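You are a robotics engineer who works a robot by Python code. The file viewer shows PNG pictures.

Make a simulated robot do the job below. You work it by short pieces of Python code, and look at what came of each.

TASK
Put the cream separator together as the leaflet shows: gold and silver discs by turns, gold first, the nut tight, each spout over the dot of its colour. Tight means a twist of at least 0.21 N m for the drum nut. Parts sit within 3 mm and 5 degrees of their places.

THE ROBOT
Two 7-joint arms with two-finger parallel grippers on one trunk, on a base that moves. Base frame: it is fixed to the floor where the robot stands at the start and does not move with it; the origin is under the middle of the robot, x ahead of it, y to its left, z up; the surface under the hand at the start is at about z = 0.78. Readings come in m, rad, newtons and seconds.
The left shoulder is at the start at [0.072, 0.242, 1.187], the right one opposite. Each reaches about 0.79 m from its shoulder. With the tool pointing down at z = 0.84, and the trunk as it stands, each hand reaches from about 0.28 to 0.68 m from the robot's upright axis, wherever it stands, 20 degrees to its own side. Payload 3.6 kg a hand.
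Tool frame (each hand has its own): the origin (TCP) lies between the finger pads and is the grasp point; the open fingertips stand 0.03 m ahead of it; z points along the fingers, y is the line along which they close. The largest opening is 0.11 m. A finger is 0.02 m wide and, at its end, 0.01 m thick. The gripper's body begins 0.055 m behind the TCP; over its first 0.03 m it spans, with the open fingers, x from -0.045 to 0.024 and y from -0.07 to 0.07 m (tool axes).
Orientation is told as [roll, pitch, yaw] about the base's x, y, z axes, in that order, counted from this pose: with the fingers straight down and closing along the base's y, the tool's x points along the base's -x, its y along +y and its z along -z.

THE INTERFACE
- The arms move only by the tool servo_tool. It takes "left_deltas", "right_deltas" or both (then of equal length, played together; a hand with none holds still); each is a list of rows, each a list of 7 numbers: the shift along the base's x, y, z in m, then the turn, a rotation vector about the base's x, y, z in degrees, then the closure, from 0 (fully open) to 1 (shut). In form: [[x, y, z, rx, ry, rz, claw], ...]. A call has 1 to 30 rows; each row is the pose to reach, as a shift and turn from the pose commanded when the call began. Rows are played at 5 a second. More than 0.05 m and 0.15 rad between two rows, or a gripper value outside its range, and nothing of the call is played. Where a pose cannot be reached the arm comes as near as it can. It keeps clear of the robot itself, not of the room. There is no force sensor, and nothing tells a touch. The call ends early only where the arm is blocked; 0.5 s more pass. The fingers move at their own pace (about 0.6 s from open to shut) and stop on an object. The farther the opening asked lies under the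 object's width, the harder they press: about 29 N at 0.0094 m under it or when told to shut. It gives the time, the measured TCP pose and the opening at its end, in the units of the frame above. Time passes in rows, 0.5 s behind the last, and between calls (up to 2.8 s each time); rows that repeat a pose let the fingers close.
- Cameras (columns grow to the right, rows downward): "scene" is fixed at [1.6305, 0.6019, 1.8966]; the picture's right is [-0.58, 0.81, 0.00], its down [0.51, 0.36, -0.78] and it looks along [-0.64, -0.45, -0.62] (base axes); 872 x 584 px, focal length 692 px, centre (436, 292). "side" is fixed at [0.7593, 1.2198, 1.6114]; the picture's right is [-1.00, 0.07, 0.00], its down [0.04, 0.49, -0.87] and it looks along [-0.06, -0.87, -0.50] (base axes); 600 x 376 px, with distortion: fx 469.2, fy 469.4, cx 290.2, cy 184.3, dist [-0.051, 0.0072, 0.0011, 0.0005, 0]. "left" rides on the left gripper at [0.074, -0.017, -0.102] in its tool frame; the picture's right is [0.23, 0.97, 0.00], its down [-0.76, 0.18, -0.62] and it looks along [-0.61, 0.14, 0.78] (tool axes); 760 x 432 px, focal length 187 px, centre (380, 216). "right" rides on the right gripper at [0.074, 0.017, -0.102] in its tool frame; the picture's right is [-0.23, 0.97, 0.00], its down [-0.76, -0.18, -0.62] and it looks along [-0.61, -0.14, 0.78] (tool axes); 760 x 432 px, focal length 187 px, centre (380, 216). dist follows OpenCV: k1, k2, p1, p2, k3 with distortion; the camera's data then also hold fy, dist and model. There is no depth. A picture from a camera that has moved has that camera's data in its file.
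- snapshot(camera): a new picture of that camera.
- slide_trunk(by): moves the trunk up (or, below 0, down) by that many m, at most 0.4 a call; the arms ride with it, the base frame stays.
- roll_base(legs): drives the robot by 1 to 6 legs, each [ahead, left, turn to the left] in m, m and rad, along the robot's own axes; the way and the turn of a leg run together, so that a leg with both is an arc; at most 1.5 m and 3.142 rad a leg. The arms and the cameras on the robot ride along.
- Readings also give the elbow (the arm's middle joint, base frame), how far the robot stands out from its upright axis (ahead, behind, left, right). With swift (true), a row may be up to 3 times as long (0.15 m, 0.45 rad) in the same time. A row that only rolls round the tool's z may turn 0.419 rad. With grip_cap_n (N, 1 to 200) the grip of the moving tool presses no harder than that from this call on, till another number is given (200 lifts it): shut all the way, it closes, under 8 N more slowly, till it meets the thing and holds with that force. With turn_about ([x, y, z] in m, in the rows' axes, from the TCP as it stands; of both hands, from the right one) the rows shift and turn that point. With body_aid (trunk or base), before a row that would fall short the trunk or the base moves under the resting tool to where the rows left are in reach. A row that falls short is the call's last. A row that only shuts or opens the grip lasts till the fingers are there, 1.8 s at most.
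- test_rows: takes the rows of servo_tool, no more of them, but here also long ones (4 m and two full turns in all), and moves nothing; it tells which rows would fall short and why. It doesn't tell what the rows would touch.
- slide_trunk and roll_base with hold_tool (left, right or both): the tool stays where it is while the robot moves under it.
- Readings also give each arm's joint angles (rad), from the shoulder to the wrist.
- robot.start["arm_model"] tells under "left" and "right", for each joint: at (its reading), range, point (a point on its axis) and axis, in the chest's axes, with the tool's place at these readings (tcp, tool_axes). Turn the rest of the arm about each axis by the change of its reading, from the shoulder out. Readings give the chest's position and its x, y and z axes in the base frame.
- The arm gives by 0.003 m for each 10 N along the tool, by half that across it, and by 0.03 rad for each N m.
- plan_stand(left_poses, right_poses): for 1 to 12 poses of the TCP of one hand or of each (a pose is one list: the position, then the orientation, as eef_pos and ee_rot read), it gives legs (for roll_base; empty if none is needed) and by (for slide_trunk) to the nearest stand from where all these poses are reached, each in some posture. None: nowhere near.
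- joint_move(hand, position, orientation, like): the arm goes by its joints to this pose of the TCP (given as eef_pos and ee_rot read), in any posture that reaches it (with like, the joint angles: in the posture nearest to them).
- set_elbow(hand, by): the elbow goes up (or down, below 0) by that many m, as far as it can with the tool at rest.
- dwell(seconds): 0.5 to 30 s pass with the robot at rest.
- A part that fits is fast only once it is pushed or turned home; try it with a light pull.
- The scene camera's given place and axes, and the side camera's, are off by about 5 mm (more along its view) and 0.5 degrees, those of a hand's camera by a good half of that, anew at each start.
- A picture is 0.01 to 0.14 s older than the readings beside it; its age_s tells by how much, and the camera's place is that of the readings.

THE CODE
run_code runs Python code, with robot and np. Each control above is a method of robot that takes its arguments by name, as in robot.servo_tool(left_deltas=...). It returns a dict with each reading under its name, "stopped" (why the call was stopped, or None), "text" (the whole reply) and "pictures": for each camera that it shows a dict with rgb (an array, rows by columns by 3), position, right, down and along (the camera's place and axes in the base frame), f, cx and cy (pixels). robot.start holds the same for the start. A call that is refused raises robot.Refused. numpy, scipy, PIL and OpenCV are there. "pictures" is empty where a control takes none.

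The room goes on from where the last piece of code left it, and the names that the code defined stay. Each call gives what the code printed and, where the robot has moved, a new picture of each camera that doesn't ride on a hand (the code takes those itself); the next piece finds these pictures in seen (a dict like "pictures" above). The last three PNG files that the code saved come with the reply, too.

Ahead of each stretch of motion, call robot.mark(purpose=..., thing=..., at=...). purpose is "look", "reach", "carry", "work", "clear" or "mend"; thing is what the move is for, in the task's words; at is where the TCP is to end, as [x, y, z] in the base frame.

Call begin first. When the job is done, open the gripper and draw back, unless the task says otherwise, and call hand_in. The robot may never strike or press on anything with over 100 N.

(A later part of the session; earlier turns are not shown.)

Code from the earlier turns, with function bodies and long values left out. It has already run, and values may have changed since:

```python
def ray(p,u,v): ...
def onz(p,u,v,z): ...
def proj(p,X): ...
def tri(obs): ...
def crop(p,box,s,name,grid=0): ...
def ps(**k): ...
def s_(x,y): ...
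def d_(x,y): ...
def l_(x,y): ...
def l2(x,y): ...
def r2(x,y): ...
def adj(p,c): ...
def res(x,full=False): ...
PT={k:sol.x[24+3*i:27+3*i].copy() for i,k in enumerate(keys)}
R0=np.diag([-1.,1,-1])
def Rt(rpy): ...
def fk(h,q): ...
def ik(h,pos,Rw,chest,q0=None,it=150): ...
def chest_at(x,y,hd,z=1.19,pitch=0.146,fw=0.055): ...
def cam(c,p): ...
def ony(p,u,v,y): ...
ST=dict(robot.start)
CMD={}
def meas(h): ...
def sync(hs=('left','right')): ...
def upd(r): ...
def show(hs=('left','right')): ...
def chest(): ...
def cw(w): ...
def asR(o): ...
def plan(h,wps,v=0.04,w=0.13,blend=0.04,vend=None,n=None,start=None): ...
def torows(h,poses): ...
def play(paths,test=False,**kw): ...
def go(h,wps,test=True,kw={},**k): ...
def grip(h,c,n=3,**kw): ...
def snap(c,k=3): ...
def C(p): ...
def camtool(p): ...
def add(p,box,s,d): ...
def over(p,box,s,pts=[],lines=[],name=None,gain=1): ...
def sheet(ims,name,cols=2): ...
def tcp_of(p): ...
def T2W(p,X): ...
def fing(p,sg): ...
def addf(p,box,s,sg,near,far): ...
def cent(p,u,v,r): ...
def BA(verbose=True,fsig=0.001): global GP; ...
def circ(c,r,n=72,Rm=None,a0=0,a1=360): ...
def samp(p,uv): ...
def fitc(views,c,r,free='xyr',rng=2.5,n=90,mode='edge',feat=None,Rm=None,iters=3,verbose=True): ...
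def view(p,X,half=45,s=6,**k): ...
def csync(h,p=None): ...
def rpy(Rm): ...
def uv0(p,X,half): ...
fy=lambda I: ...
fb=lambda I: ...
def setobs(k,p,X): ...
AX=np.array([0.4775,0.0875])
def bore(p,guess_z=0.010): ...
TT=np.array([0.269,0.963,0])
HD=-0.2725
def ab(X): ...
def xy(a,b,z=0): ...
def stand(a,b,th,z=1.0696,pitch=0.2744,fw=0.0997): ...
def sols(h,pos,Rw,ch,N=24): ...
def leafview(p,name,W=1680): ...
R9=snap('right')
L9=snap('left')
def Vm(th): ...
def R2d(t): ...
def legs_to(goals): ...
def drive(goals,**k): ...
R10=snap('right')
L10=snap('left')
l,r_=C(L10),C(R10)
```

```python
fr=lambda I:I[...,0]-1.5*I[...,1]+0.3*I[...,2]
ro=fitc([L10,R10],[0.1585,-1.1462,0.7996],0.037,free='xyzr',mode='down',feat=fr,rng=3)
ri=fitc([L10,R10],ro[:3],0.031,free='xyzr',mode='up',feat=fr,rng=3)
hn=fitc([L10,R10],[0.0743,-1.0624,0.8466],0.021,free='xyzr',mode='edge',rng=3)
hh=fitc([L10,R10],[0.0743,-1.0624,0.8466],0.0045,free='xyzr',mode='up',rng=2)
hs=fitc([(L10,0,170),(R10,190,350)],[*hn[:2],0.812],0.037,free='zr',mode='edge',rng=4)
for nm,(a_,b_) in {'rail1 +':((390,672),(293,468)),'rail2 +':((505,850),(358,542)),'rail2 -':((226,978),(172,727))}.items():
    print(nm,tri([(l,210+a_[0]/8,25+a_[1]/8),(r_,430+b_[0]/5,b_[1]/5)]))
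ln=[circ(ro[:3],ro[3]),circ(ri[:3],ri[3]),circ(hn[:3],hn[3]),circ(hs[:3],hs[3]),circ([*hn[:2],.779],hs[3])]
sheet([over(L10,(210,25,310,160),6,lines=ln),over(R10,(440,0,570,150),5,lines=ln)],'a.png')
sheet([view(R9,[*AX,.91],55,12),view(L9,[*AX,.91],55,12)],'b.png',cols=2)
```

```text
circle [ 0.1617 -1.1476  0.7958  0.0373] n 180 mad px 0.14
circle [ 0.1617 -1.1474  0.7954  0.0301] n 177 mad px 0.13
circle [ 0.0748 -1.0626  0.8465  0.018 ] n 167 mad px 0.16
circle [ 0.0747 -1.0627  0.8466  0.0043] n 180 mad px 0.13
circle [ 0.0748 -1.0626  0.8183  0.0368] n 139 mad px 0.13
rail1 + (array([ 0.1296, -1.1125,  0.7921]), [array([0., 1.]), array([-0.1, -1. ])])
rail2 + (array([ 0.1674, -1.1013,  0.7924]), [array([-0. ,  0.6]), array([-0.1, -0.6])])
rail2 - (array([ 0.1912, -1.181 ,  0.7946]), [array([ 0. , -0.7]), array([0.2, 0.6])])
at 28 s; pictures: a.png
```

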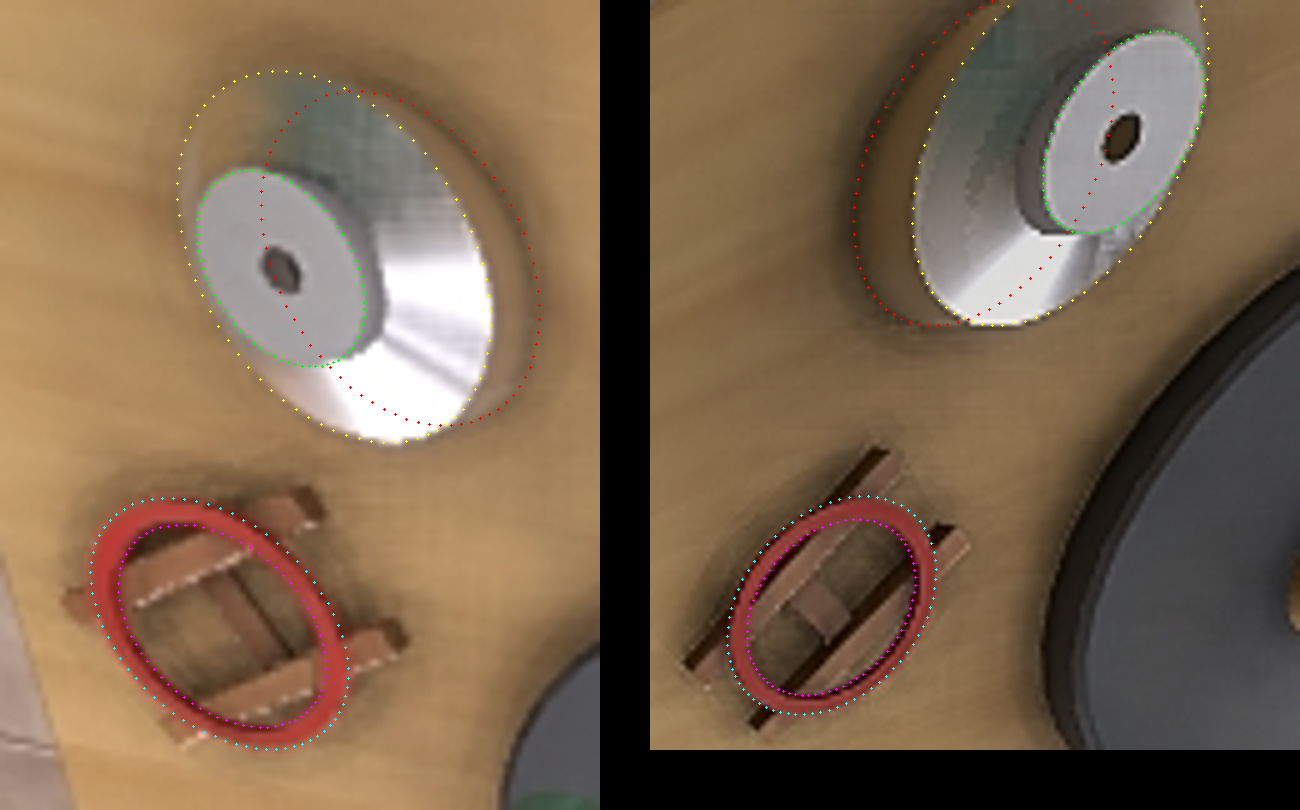

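```python
csync('left',L10);csync('right',R10)
RING=np.array([0.1617,-1.1475,0.7955])
robot.mark(purpose='reach',thing='red ring',at=[0.1617,-1.1475,0.823])
go('left',[(xy(0.385,-0.96,1.0),-0.7,0.05),([*RING[:2],0.92],-1.281,cw(0.095)),([*RING[:2],0.855],-1.281)],blend=0.05,v=0.04); show(['left']); print(ab(ST['left_elbow']),ST['left_elbow'])
```

```text
left [0.1622, -1.1454, 0.8547] [0.002, 0.002, -1.28] w 0.095 err mm [ 0.5  2.1 -0.3] q [1.927, 0.375, -1.73, 1.676, 2.157, -1.726, 0.815]
[ 0.3606 -0.7905] [0.1346, -0.8585, 1.082]
at 31 s; pictures: scene, side
```

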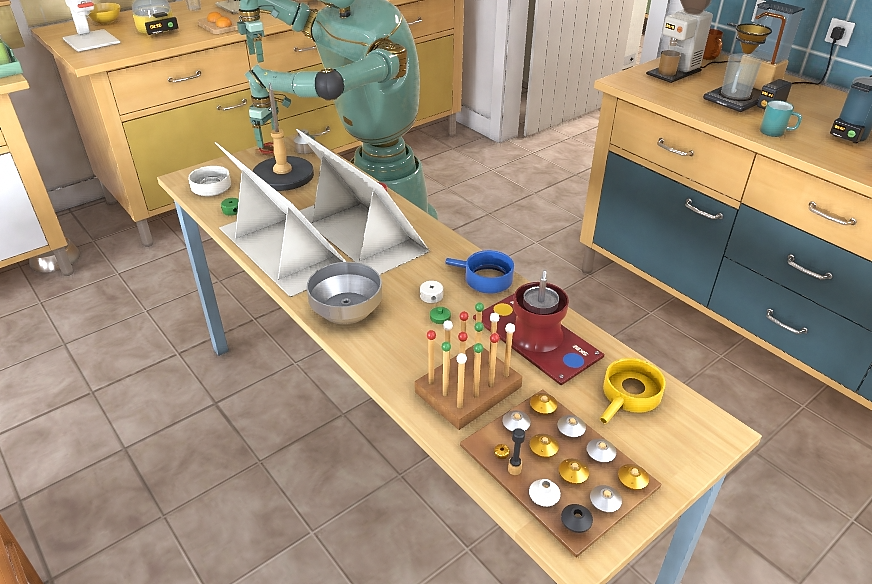

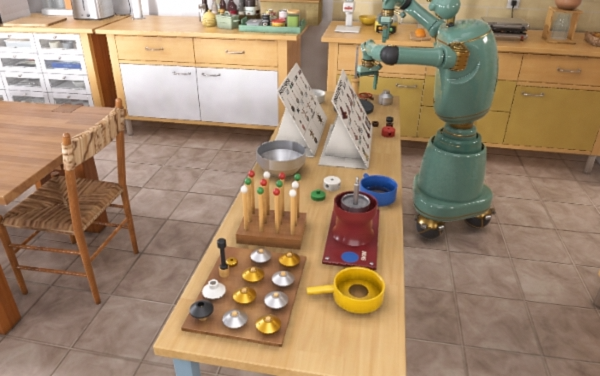

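```python
L11=snap('left');R11=snap('right'); t,Rm=tcp_of(L11); print(t,rpy(Rm),(t-CMD['left'][0])*1e3)
ro=fitc([L11,R11,L10],RING,0.037,free='xyzr',mode='down',feat=fr,rng=3)
ro1=fitc([L11],ro[:3],0.037,free='xyr',mode='down',feat=fr,rng=3)
ri=fitc([L11,R11,L10],ro[:3],0.031,free='xyzr',mode='up',feat=fr,rng=3)
ln=[circ(ro[:3],ro[3]),circ(ri[:3],ri[3])]
sheet([view(L11,RING,60,7,lines=ln),view(R11,RING,42,10,lines=ln)],'a.png')
sheet([view(R9,[*AX,.91],60,7),view(L9,[*AX,.91],60,7)],'c.png',cols=2)
```

```text
[ 0.1629 -1.1454  0.8543] [ 0.0013 -0.0001 -1.2788] [ 1.248   2.131  -0.6671]
circle [ 0.1615 -1.1465  0.7982  0.0366] n 235 mad px 0.25
circle [ 0.1617 -1.1465  0.7982  0.0365] n 90 mad px 0.24
circle [ 0.1615 -1.1458  0.7981  0.0297] n 228 mad px 0.24
at 31 s; pictures: a.png, c.png
```

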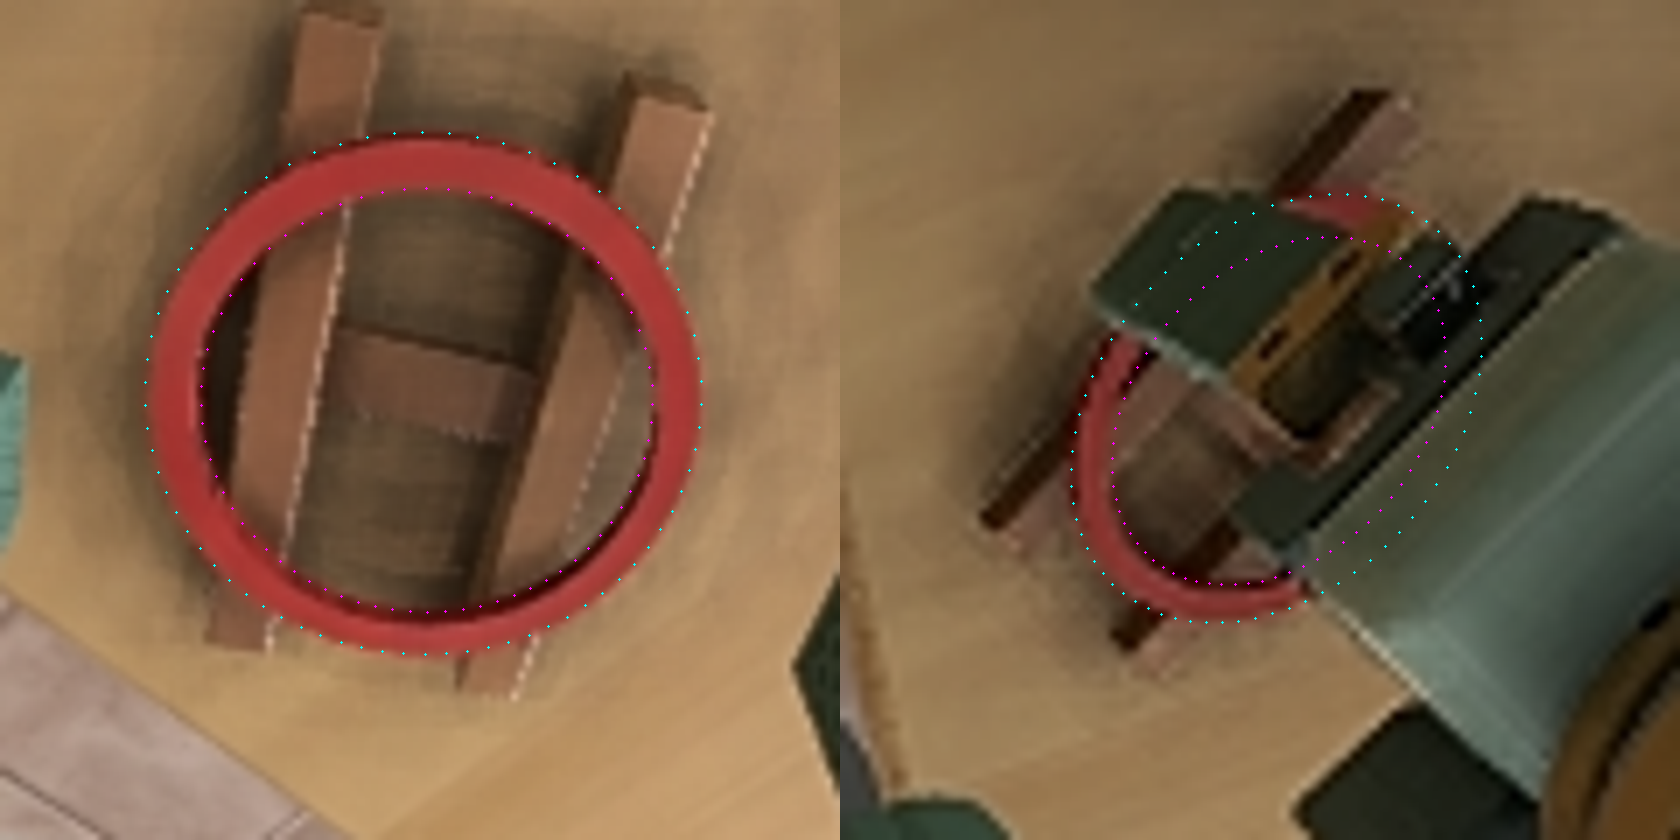

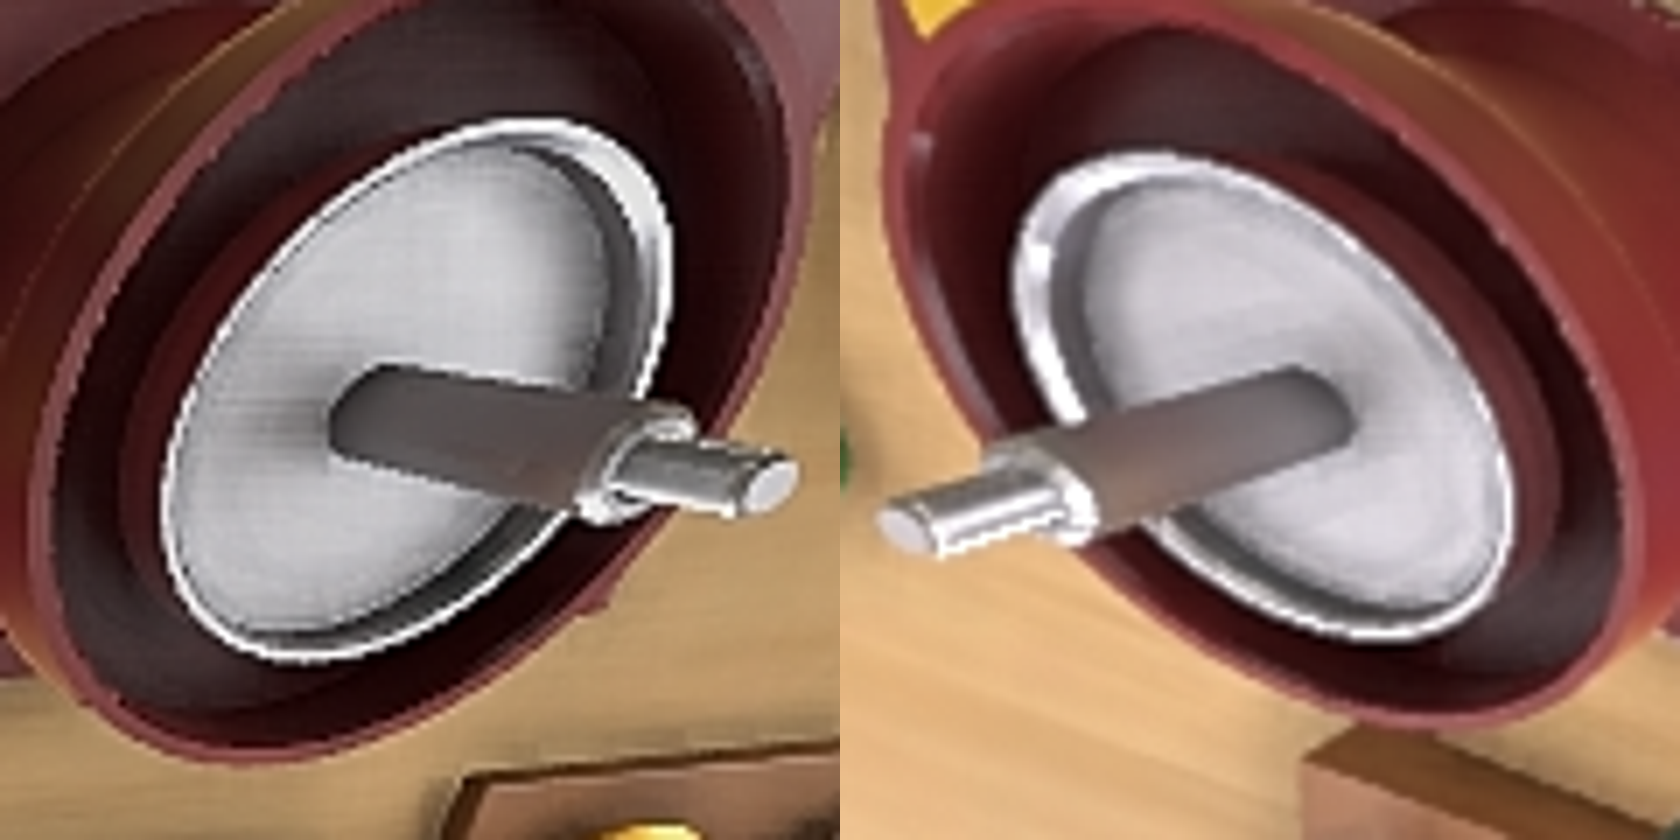

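```python
f2=lambda I:I[...,0]-I[...,1]
a1=fitc([L11,R10,L10],ro[:3],0.036,free='xyzr',mode='down',feat=f2,rng=2)
a2=fitc([L11,R10,L10],ro[:3],0.030,free='xyzr',mode='up',feat=f2,rng=2)
b_=uv0(L11,RING,60); l11=C(L11)
def q11(x,y): return (l11,b_[0]+x/7,b_[1]+y/7)
print(tri([q11(712,115),(l,210+521/8,25+872/8),(r_,430+371/5,548/5)]))
print(tri([q11(383,28),(l,210+413/8,25+700/8),(r_,430+305/5,474/5)]))
print(tri([q11(514,699),(l,210+246/8,25+996/8),(r_,430+176/5,741/5)]))
ln=[circ(a1[:3],a1[3]),circ(a2[:3],a2[3]),circ(a2[:3]-[0,0,.004],a2[3])]
sheet([view(L11,RING,45,10,lines=ln),view(R10,RING,28,16,lines=ln)],'a.png')
```

```text
circle [ 0.1621 -1.1475  0.7964  0.0368] n 270 mad px 0.14
circle [ 0.1624 -1.1473  0.7958  0.0308] n 270 mad px 0.24
(array([ 0.1721, -1.098 ,  0.7936]), [array([-0.9,  0.9]), array([0.3, 0.5]), array([ 0.2, -0.6])])
(array([ 0.1347, -1.1094,  0.7916]), [array([-0.1,  0.9]), array([0.2, 0.5]), array([ 0.1, -0.8])])
(array([ 0.1979, -1.1814,  0.7922]), [array([ 0. , -0.7]), array([-0.3,  0.1]), array([0. , 0.2])])
at 31 s; pictures: a.png
```

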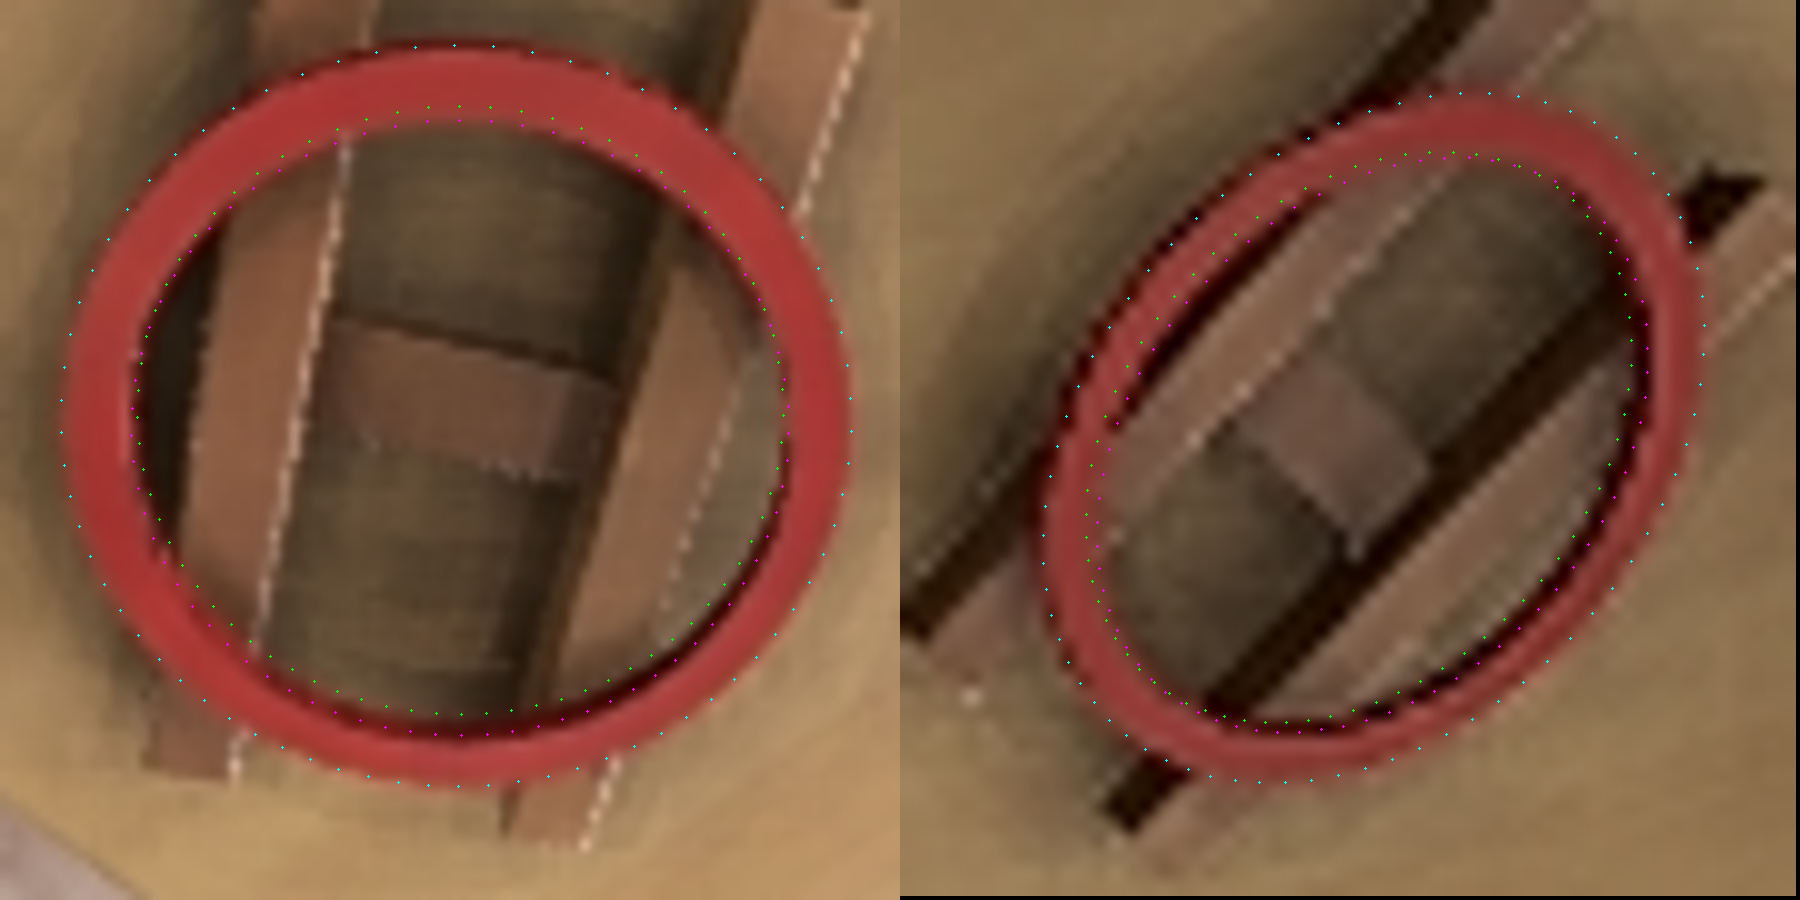

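```python
csync('left',L11)
go('left',[([0.1622,-1.1472,0.835],-1.281),([0.1622,-1.1472,0.8205],-1.281,cw(0.084))],blend=0.008,v=0.02)
grip('left',cw(0.069),n=2); show(['left'])
```

```text
left [0.162, -1.1456, 0.8216] [0.0, 0.003, -1.28] w 0.0726 err mm [-0.2  1.6  1.1] q [1.855, 0.365, -1.745, 1.658, 2.075, -1.681, 0.798]
at 33 s; pictures: scene, side
```

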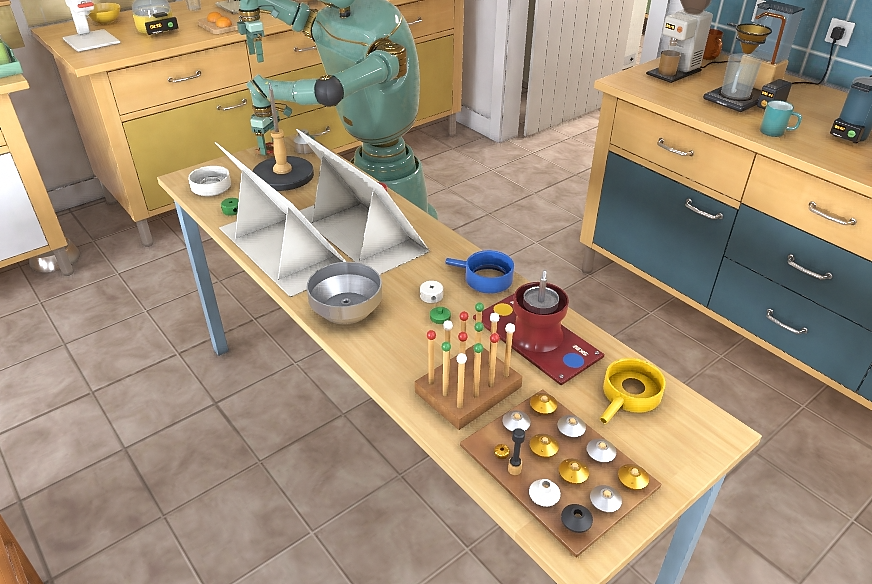

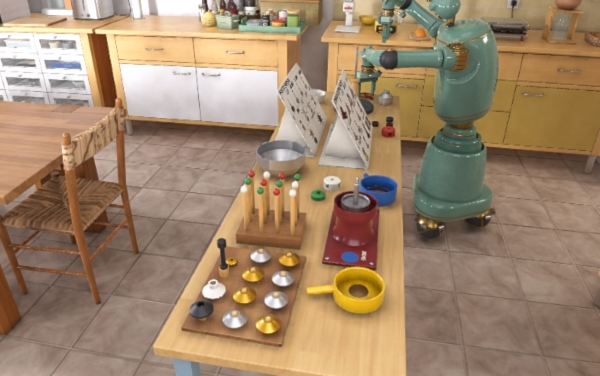

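```python
L12=snap('left'); t,Rm=tcp_of(L12); print(t,rpy(Rm),(t-CMD['left'][0])*1e3)
a1=fitc([L12],a1[:3],0.0368,free='xyr',mode='down',feat=f2,rng=2)
view(L12,RING,80,7,lines=[circ(a1[:3],a1[3]),fing(L12,1),fing(L12,-1)],name='a.png')
```

```text
[ 0.162  -1.1466  0.8225] [-0.0001  0.0039 -1.279 ] [-0.2212  0.5815  2.0098]
circle [ 0.1633 -1.1484  0.7964  0.0376] n 90 mad px 0.13
at 33 s; pictures: a.png
```

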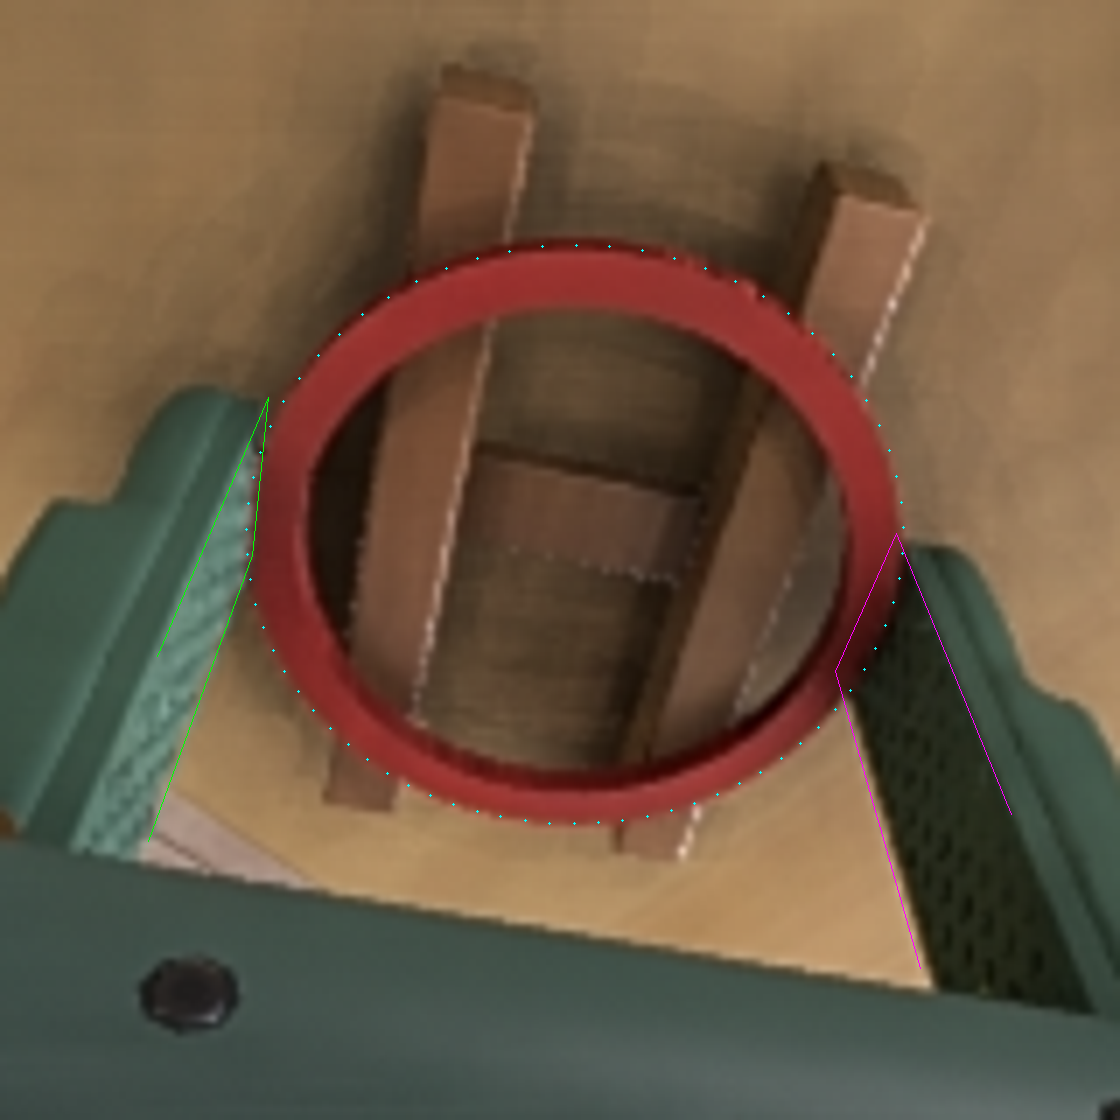

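```python
robot.mark(purpose='carry',thing='red ring',at=xy(0.395,-0.85,1.05).tolist())
p=CMD['left'][0].copy()
pl=plan('left',[([p[0],p[1],0.90],-1.281),(xy(0.39,-0.96,1.01),-1.0),(xy(0.395,-0.85,1.05),-0.8)],blend=0.04,v=0.04)
if play({'left':pl},test=True): play({'left':pl})
show(['left'])
HOOD=np.array([0.0748,-1.0626,0.8465])
robot.mark(purpose='reach',thing='drum hood',at=[0.0748,-1.0626,0.83])
go('right',[([*(HOOD[:2]-0.02*TT[:2]),1.0],HD+0.1,0.1),([*HOOD[:2],0.94],HD+0.1),([*HOOD[:2],0.89],HD+0.1,cw(0.098))],blend=0.04); show(['right'])
```

```text
test: every row is in reach
left [0.1509, -0.9238, 1.0509] [-0.005, 0.002, -0.8] w 0.0726 err mm [-0.8  1.   0.9] q [2.564, 0.995, -1.861, 1.962, 2.787, -2.136, 1.159]
right [0.0749, -1.0601, 0.8905] [0.001, -0.002, -0.176] w 0.0976 err mm [0.1 2.5 0.5] q [2.03, -0.147, -1.689, 1.546, -1.915, 1.721, -2.096]
at 38 s; pictures: scene, side
```

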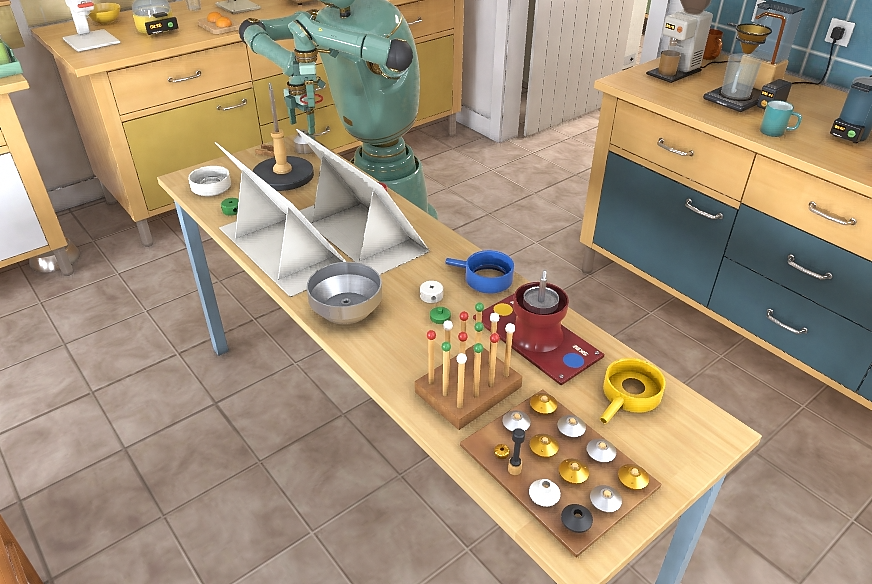

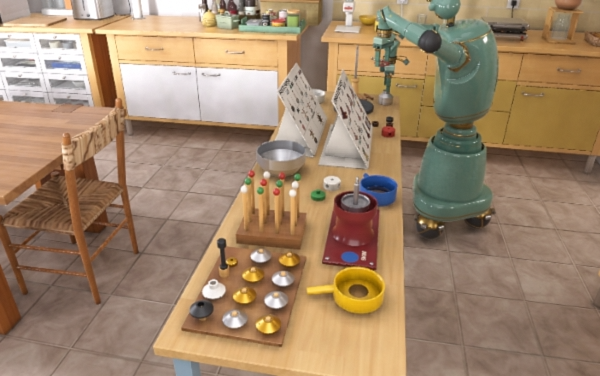

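```python
L13=snap('left');R13=snap('right'); t,Rm=tcp_of(R13); print(t,rpy(Rm),(t-CMD['right'][0])*1e3)
hn=fitc([R13,L13,R10,L10],HOOD,0.018,free='xyzr',mode='edge',rng=3)
hn1=fitc([R13],hn[:3],0.018,free='xyr',mode='edge',rng=3)
t,Rm=tcp_of(L13)
a1=fitc([L13],t+[0,0,-0.025],0.0368,free='xyz',mode='down',feat=f2,rng=3,Rm=Rm@R0); print('ring in tool',Rm.T@(a1[:3]-t))
sheet([view(L13,a1[:3],70,5,lines=[circ(a1[:3],a1[3])]),view(R13,HOOD,70,5,lines=[circ(hn1[:3],hn1[3])])],'a.png')
```

```text
[ 0.0749 -1.0599  0.8907] [-0.0018 -0.0014 -0.176 ] [0.1373 2.7445 0.7315]
circle [ 0.0748 -1.0625  0.8466  0.0181] n 270 mad px 0.24
circle [ 0.0755 -1.0604  0.8466  0.0182] n 85 mad px 0.13
circle [ 0.1513 -0.9239  1.0283  0.0368] n 90 mad px 0.25
ring in tool [-0.0004  0.0004  0.0234]
at 38 s; pictures: a.png
```

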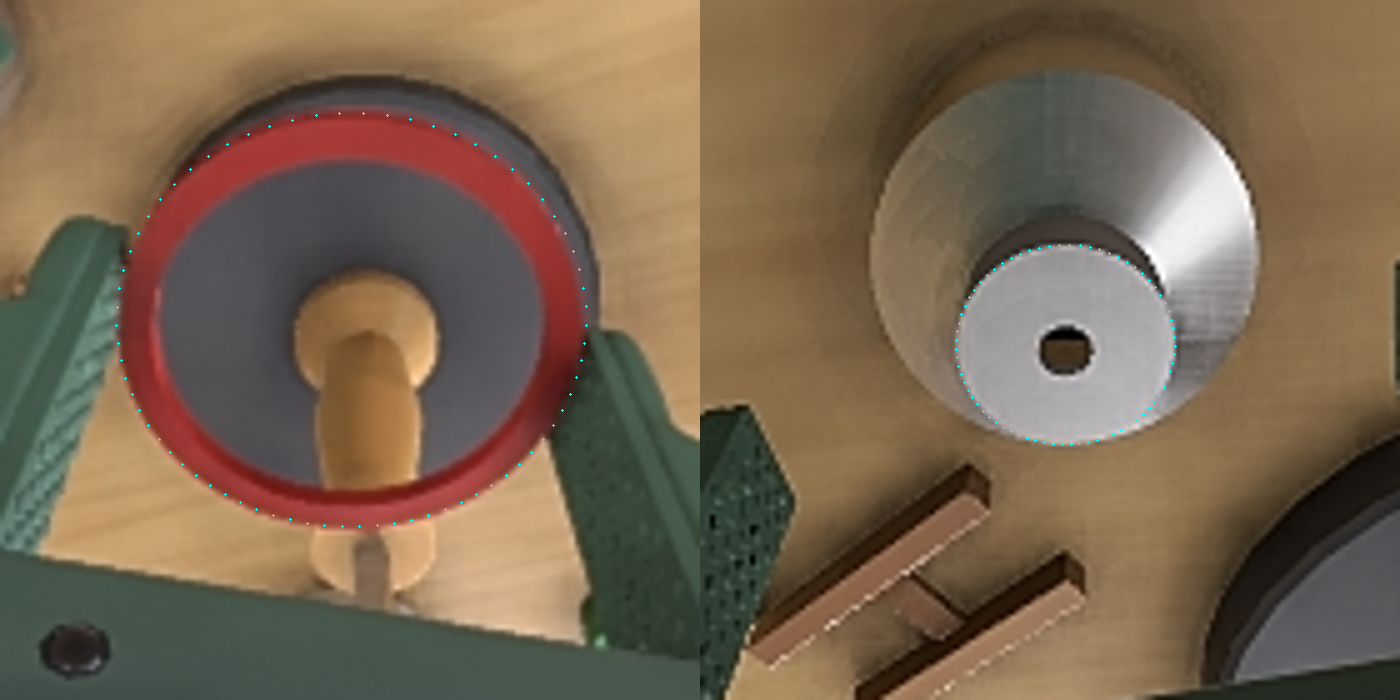

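```python
t,_=tcp_of(R13); d=hn1[:3]-t; print(d)
p=CMD['right'][0]+d+[0,0,0.83-0.8466]
go('right',[(p+[0,0,0.03],),(p,None,cw(0.088))],blend=0.01,v=0.025)
grip('right',cw(0.066),n=2); show(['right'])
robot.mark(purpose='carry',thing='drum hood',at=xy(0.40,-1.22,1.085).tolist())
go('right',[(p+[0,0,0.1],),(xy(0.40,-1.22,1.085),HD-0.2)],blend=0.05,v=0.04); show()
for nm,ch_ in [('B',stand(0.04,0.42,-0.35)),('B2',stand(0.03,0.40,-0.3)),('B3',stand(0.03,0.45,-0.45))]:
    print(nm)
    for h,n2,pos,yw in[('left','black',[0.899,0.397,0.84],-0.9),('left','plug',[0.8535,0.244,0.89],-0.9),('left','nut',[0.834,0.203,0.82],-0.9),('left','sp hi',[*AX,1.04],-0.9),('left','sp lo',[*AX,.93],-0.9),('left','yel',[0.505,0.375,.84],-0.9),('right','sp hi',[*AX,1.1],-0.7),('right','sp lo',[*AX,.94],-0.7),('right','blue',[0.335,-0.125,.84],-0.9)]:
        q,e,el=ik(h,pos,Rt([0,0,yw]),ch_,ST[h+'_joint angles']); print('  ',h,n2,q.round(2),round(e,4),el.round(2))
```

```text
[ 0.0005 -0.0005 -0.0441]
right [0.075, -1.0602, 0.8296] [0.0, 0.0, -0.176] w 0.0714 err mm [-0.3  2.9  0.3] q [1.92, -0.164, -1.778, 1.536, -1.974, 1.621, -2.042]
left [0.1509, -0.9241, 1.0507] [-0.006, 0.003, -0.803] w 0.0726 err mm [-0.8  0.7  0.7] q [2.557, 0.997, -1.861, 1.963, 2.779, -2.131, 1.157]
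right [0.0572, -1.28, 1.086] [-0.002, 0.003, -0.467] w 0.0714 err mm [0.2 2.5 1. ] q [2.436, 0.483, -1.623, 1.751, -1.726, 2.094, -2.374]
B
   left black [ 1.91  0.95 -1.8   1.21  2.19 -1.7   0.49] 0.0 [0.69 0.6  1.07]
   left plug [ 1.99  0.6  -1.79  1.11  2.3  -1.81  0.77] 0.0 [0.7  0.49 1.1 ]
   left nut [ 1.85  0.49 -1.79  1.04  2.18 -1.66  0.76] 0.0 [0.69 0.45 1.06]
   left sp hi [ 2.5   0.02 -1.79  1.54  2.77 -1.73  1.64] 0.0 [0.58 0.36 1.25]
   left sp lo [ 2.27  0.02 -1.84  1.67  2.44 -1.54  1.71] 0.0 [0.61 0.34 1.19]
   left yel [ 2.1   0.82 -2.03  2.51  1.98 -1.54  1.82] 0.0442 [0.7  0.56 1.11]
   right sp hi [ 2.46  0.39 -1.58  1.72 -1.69  2.1  -2.41] 0.0001 [ 0.25 -0.09  1.24]
   right sp lo [ 2.14  0.43 -1.67  1.98 -1.88  1.79 -2.1 ] 0.0002 [ 0.28 -0.12  1.15]
   right blue [ 2.06  1.2  -1.94  2.13 -2.1   1.66 -2.44] 0.0 [ 0.06 -0.18  1.08]
B2
   left black [ 1.88  0.86 -1.77  1.07  2.2  -1.72  0.4 ] 0.0001 [0.67 0.58 1.07]
   left plug [ 1.96  0.52 -1.77  0.97  2.31 -1.83  0.69] 0.0001 [0.68 0.47 1.09]
   left nut [ 1.83  0.41 -1.76  0.91  2.19 -1.68  0.67] 0.0001 [0.67 0.44 1.05]
   left sp hi [ 2.49  0.03 -1.78  1.54  2.76 -1.74  1.6 ] 0.0 [0.57 0.36 1.25]
   left sp lo [ 2.26  0.02 -1.83  1.67  2.43 -1.55  1.66] 0.0 [0.6  0.34 1.19]
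   left yel [ 2.09  0.88 -2.02  2.51  1.98 -1.56  1.73] 0.0353 [0.67 0.59 1.11]
   right sp hi [ 2.45  0.39 -1.58  1.72 -1.69  2.1  -2.36] 0.0001 [ 0.26 -0.1   1.24]
   right sp lo [ 2.14  0.43 -1.67  1.98 -1.88  1.79 -2.05] 0.0 [ 0.29 -0.13  1.15]
   right blue [ 2.06  1.23 -1.94  2.18 -2.11  1.67 -2.38] 0.0 [ 0.06 -0.2   1.08]
B3
   left black [ 1.94  1.06 -1.85  1.27  2.19 -1.69  0.53] 0.0 [0.7  0.6  1.07]
   left plug [ 2.    0.7  -1.81  1.14  2.3  -1.8   0.81] 0.0002 [0.71 0.49 1.1 ]
   left nut [ 1.86  0.58 -1.8   1.07  2.19 -1.65  0.79] 0.0002 [0.7  0.46 1.06]
   left sp hi [ 2.49  0.07 -1.82  1.51  2.77 -1.74  1.67] 0.0 [0.59 0.36 1.25]
   left sp lo [ 2.27  0.08 -1.87  1.65  2.44 -1.55  1.73] 0.0 [0.61 0.33 1.18]
   left yel [ 2.11  0.86 -2.04  2.51  1.98 -1.53  1.88] 0.0443 [0.71 0.55 1.11]
   right sp hi [ 2.45  0.29 -1.61  1.58 -1.7   2.1  -2.57] 0.0 [ 0.23 -0.05  1.24]
   right sp lo [ 2.14  0.34 -1.69  1.84 -1.87  1.79 -2.26] 0.0 [ 0.25 -0.09  1.15]
   right blue [ 2.03  1.02 -1.91  1.94 -2.04  1.63 -2.55] 0.0 [ 0.05 -0.15  1.09]
at 43 s; pictures: scene, side
```

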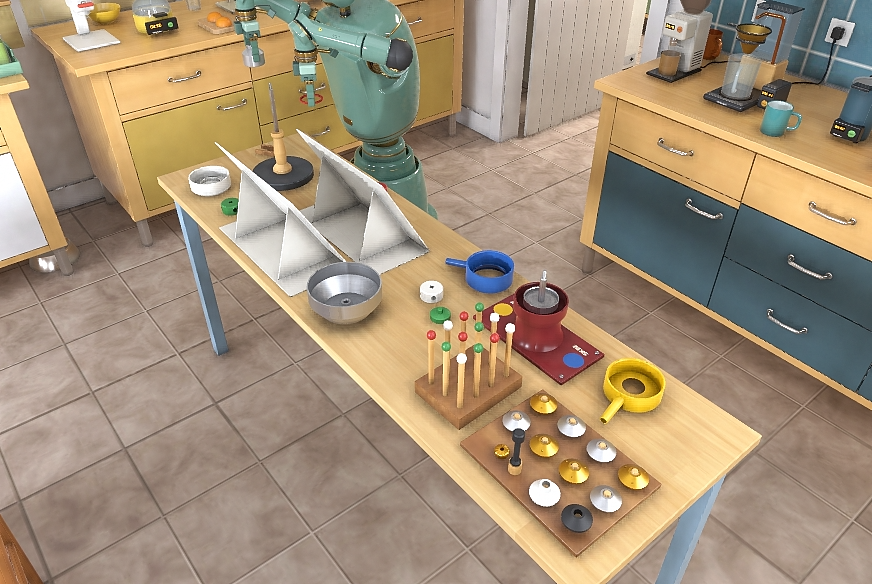

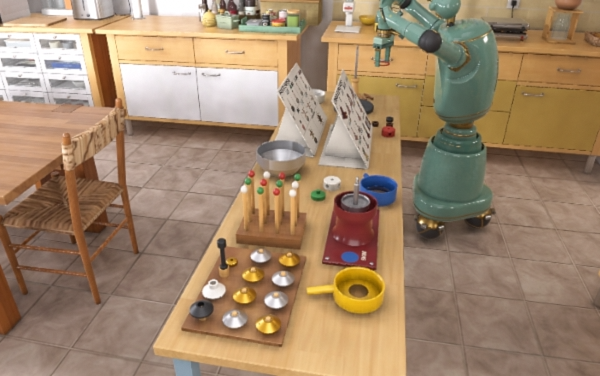

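```python
R14=snap('right')
robot.mark(purpose='carry',thing='red ring',at=[0.4775,0.0875,0.937])
drive([(-0.04,0.1,0),(0.035,0.41,-0.33)])
```

```text
[[ 0.023  1.219  0.   ]
 [ 0.023  0.32  -0.33 ]]
time_s: 52.2
left_eef_pos: [0.6782, 0.3619, 1.0518]
left_ee_rot: [-0.004, 0.0, -1.127]
left_width: 0.0726
left_joint angles: [2.557, 0.997, -1.861, 1.963, 2.779, -2.131, 1.157]
left_elbow: [0.6453, 0.644, 1.1844]
right_eef_pos: [0.475, 0.0535, 1.0864]
right_ee_rot: [0.001, 0.0, -0.794]
right_width: 0.0714
right_joint angles: [2.436, 0.483, -1.623, 1.751, -1.728, 2.093, -2.374]
right_elbow: [0.2407, -0.1061, 1.2239]
trunk travel left (down, up): [-0.184, 0.58]
robot x, y, heading: [0.1491, 0.3962, -0.603]
stands out: [0.518, 0.304, 0.559, 0.422]
chest position: [0.2292, 0.3378, 1.0713]
chest axes: [[0.7942, -0.5438, -0.2712], [0.5651, 0.825, 0.0005], [0.2234, -0.1537, 0.9625]]
ab [0.037  0.4216] -0.33049999999999996
at 52 s; pictures: scene, side
```

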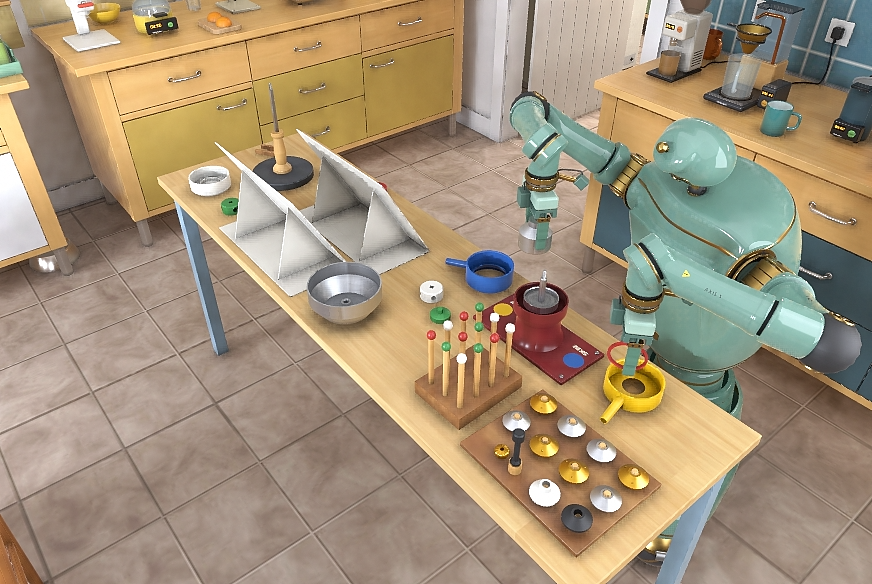

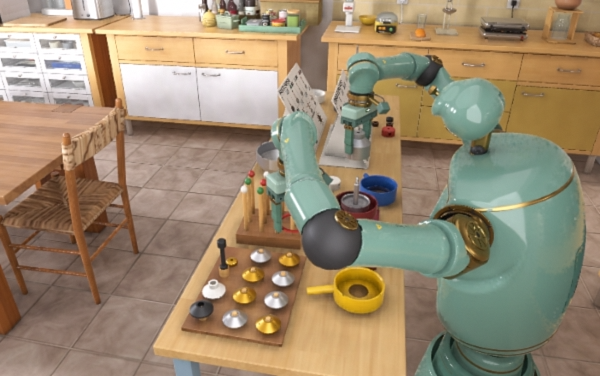

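```python
L15=snap('left');R15=snap('right');S15=snap('scene');D15=snap('side')
pts=[PT[k] for k in['spindle top','bluedot','yeldot','scr1','scr2','scr3','scr4','g1','g2','g3','g4','s1','s2','s3','s4','nut','gball','wball']]
over(L15,(0,0,760,300),2,pts=pts,name='a.png');over(R15,(200,0,760,300),3,pts=pts,name='b.png')
print(tcp_of(L15)[0],CMD['left'][0],tcp_of(R15)[0],CMD['right'][0])
```

```text
[0.6791 0.3616 1.0519] [0.6782 0.3619 1.0518] [0.4774 0.0537 1.0857] [0.475  0.0535 1.0864]
at 52 s; pictures: a.png, b.png
```

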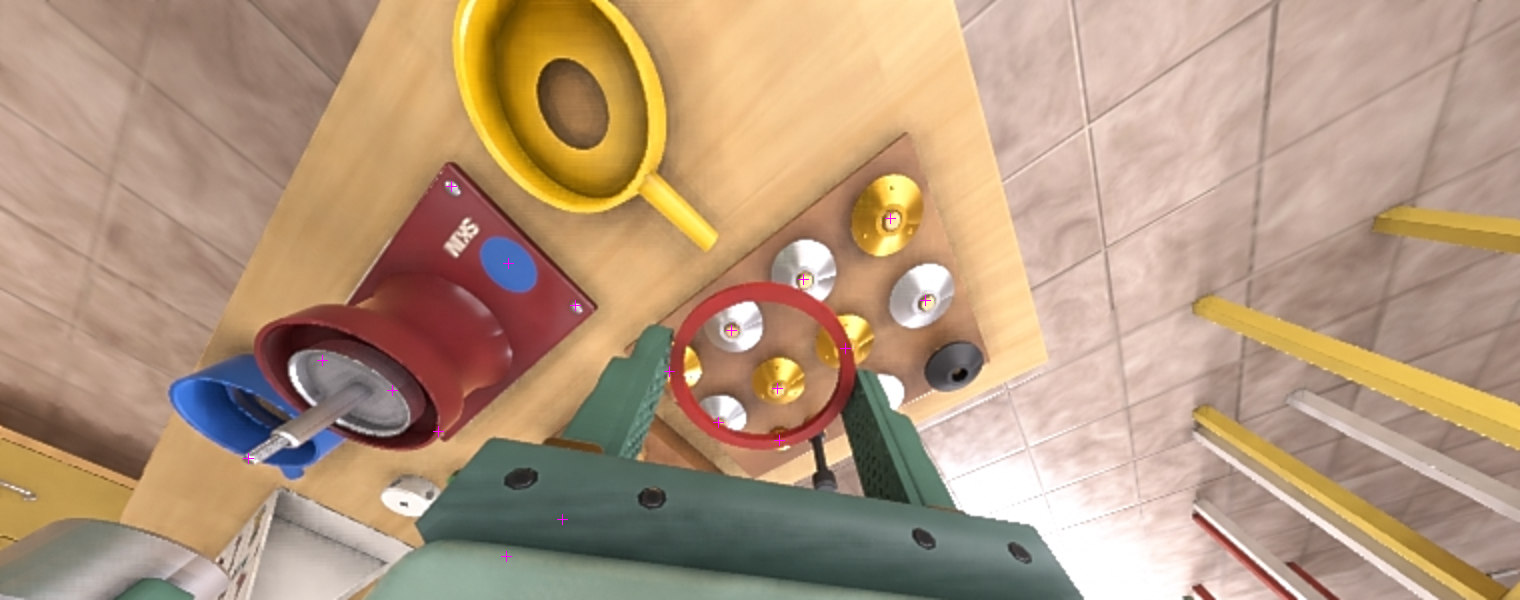

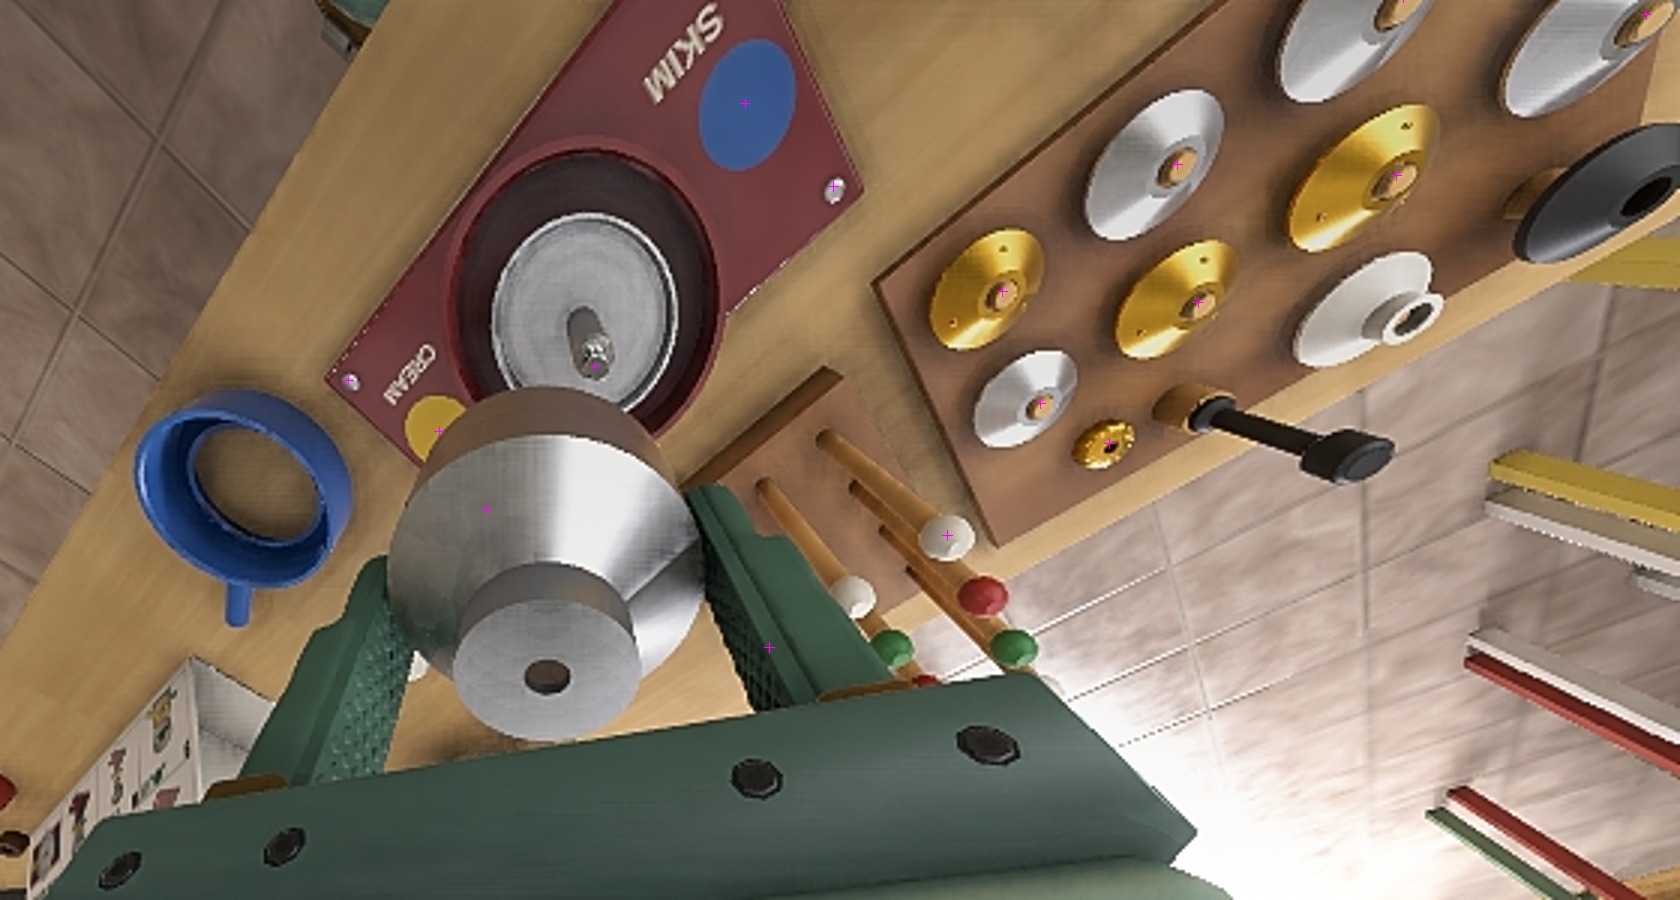

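```python
csync('left',L15);csync('right',R15)
YS=-0.9
pl=plan('left',[([0.58,0.22,1.045],YS-0.1),([*AX,1.04],YS),([*AX,0.95],YS)],blend=0.022,v=0.035)
pr=plan('right',[([0.40,-0.125,1.055],-0.5)],v=0.04)
print(len(pl),len(pr))
if play({'right':pr,'left':pl},test=True): play({'right':pr,'left':pl})
show()
```

```text
14 7
test: right hand would fall short: row 6, 7, 8, 9, 10, 11, 12, 13, 14 (row 6: joint 7 at its end (1 is at the shoulder); short by 0.012 m and 0.017 rad; another posture of the arm reaches the last pose; with body_aid the robot looks for a place from which the rows are in reach)
left [0.6782, 0.3619, 1.0518] [-0.004, 0.0, -1.127] w 0.0726 err mm [-0.9  0.3 -0.1] q [2.557, 0.997, -1.861, 1.963, 2.779, -2.131, 1.157]
right [0.475, 0.0535, 1.0864] [0.001, 0.0, -0.794] w 0.0714 err mm [-2.4 -0.2  0.7] q [2.436, 0.483, -1.623, 1.751, -1.728, 2.093, -2.374]
at 52 s; pictures: scene, side
```

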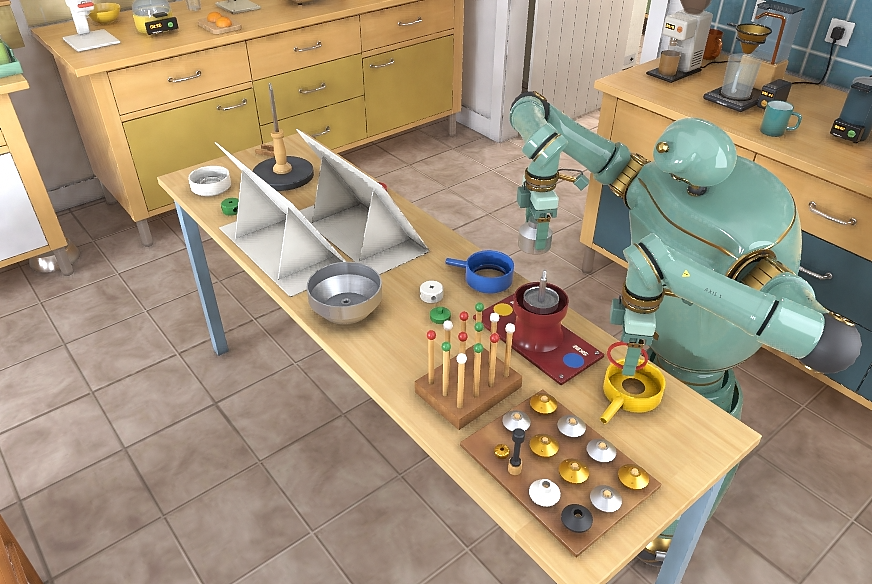

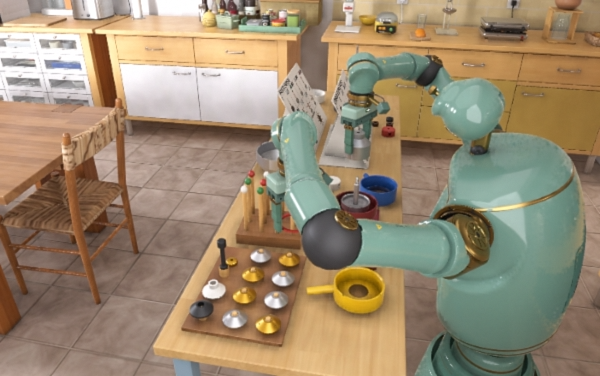

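```python
L16=snap('left');R16=snap('right'); t,Rm=tcp_of(L16); print(t,rpy(Rm),(t-CMD['left'][0])*1e3)
a1=fitc([L16],t+[0,0,-0.0234],0.0368,free='xyz',mode='down',feat=f2,rng=3,Rm=Rm@R0); print('ring in tool',Rm.T@(a1[:3]-t))
sheet([view(L16,[*AX,.915],85,5,lines=[circ(a1[:3],a1[3]),circ([*AX,.9043],.0397)]),view(R16,[*AX,.925],70,6,lines=[circ(a1[:3],a1[3]),circ([*AX,.9043],.0397)])],'a.png')
```

```text
[0.6791 0.3616 1.0519] [-0.0045 -0.0012 -1.1259] [0. 0. 0.]
circle [0.6794 0.3614 1.029  0.0368] n 90 mad px 0.25
ring in tool [-0.0002  0.0003  0.0229]
at 52 s; pictures: a.png
```

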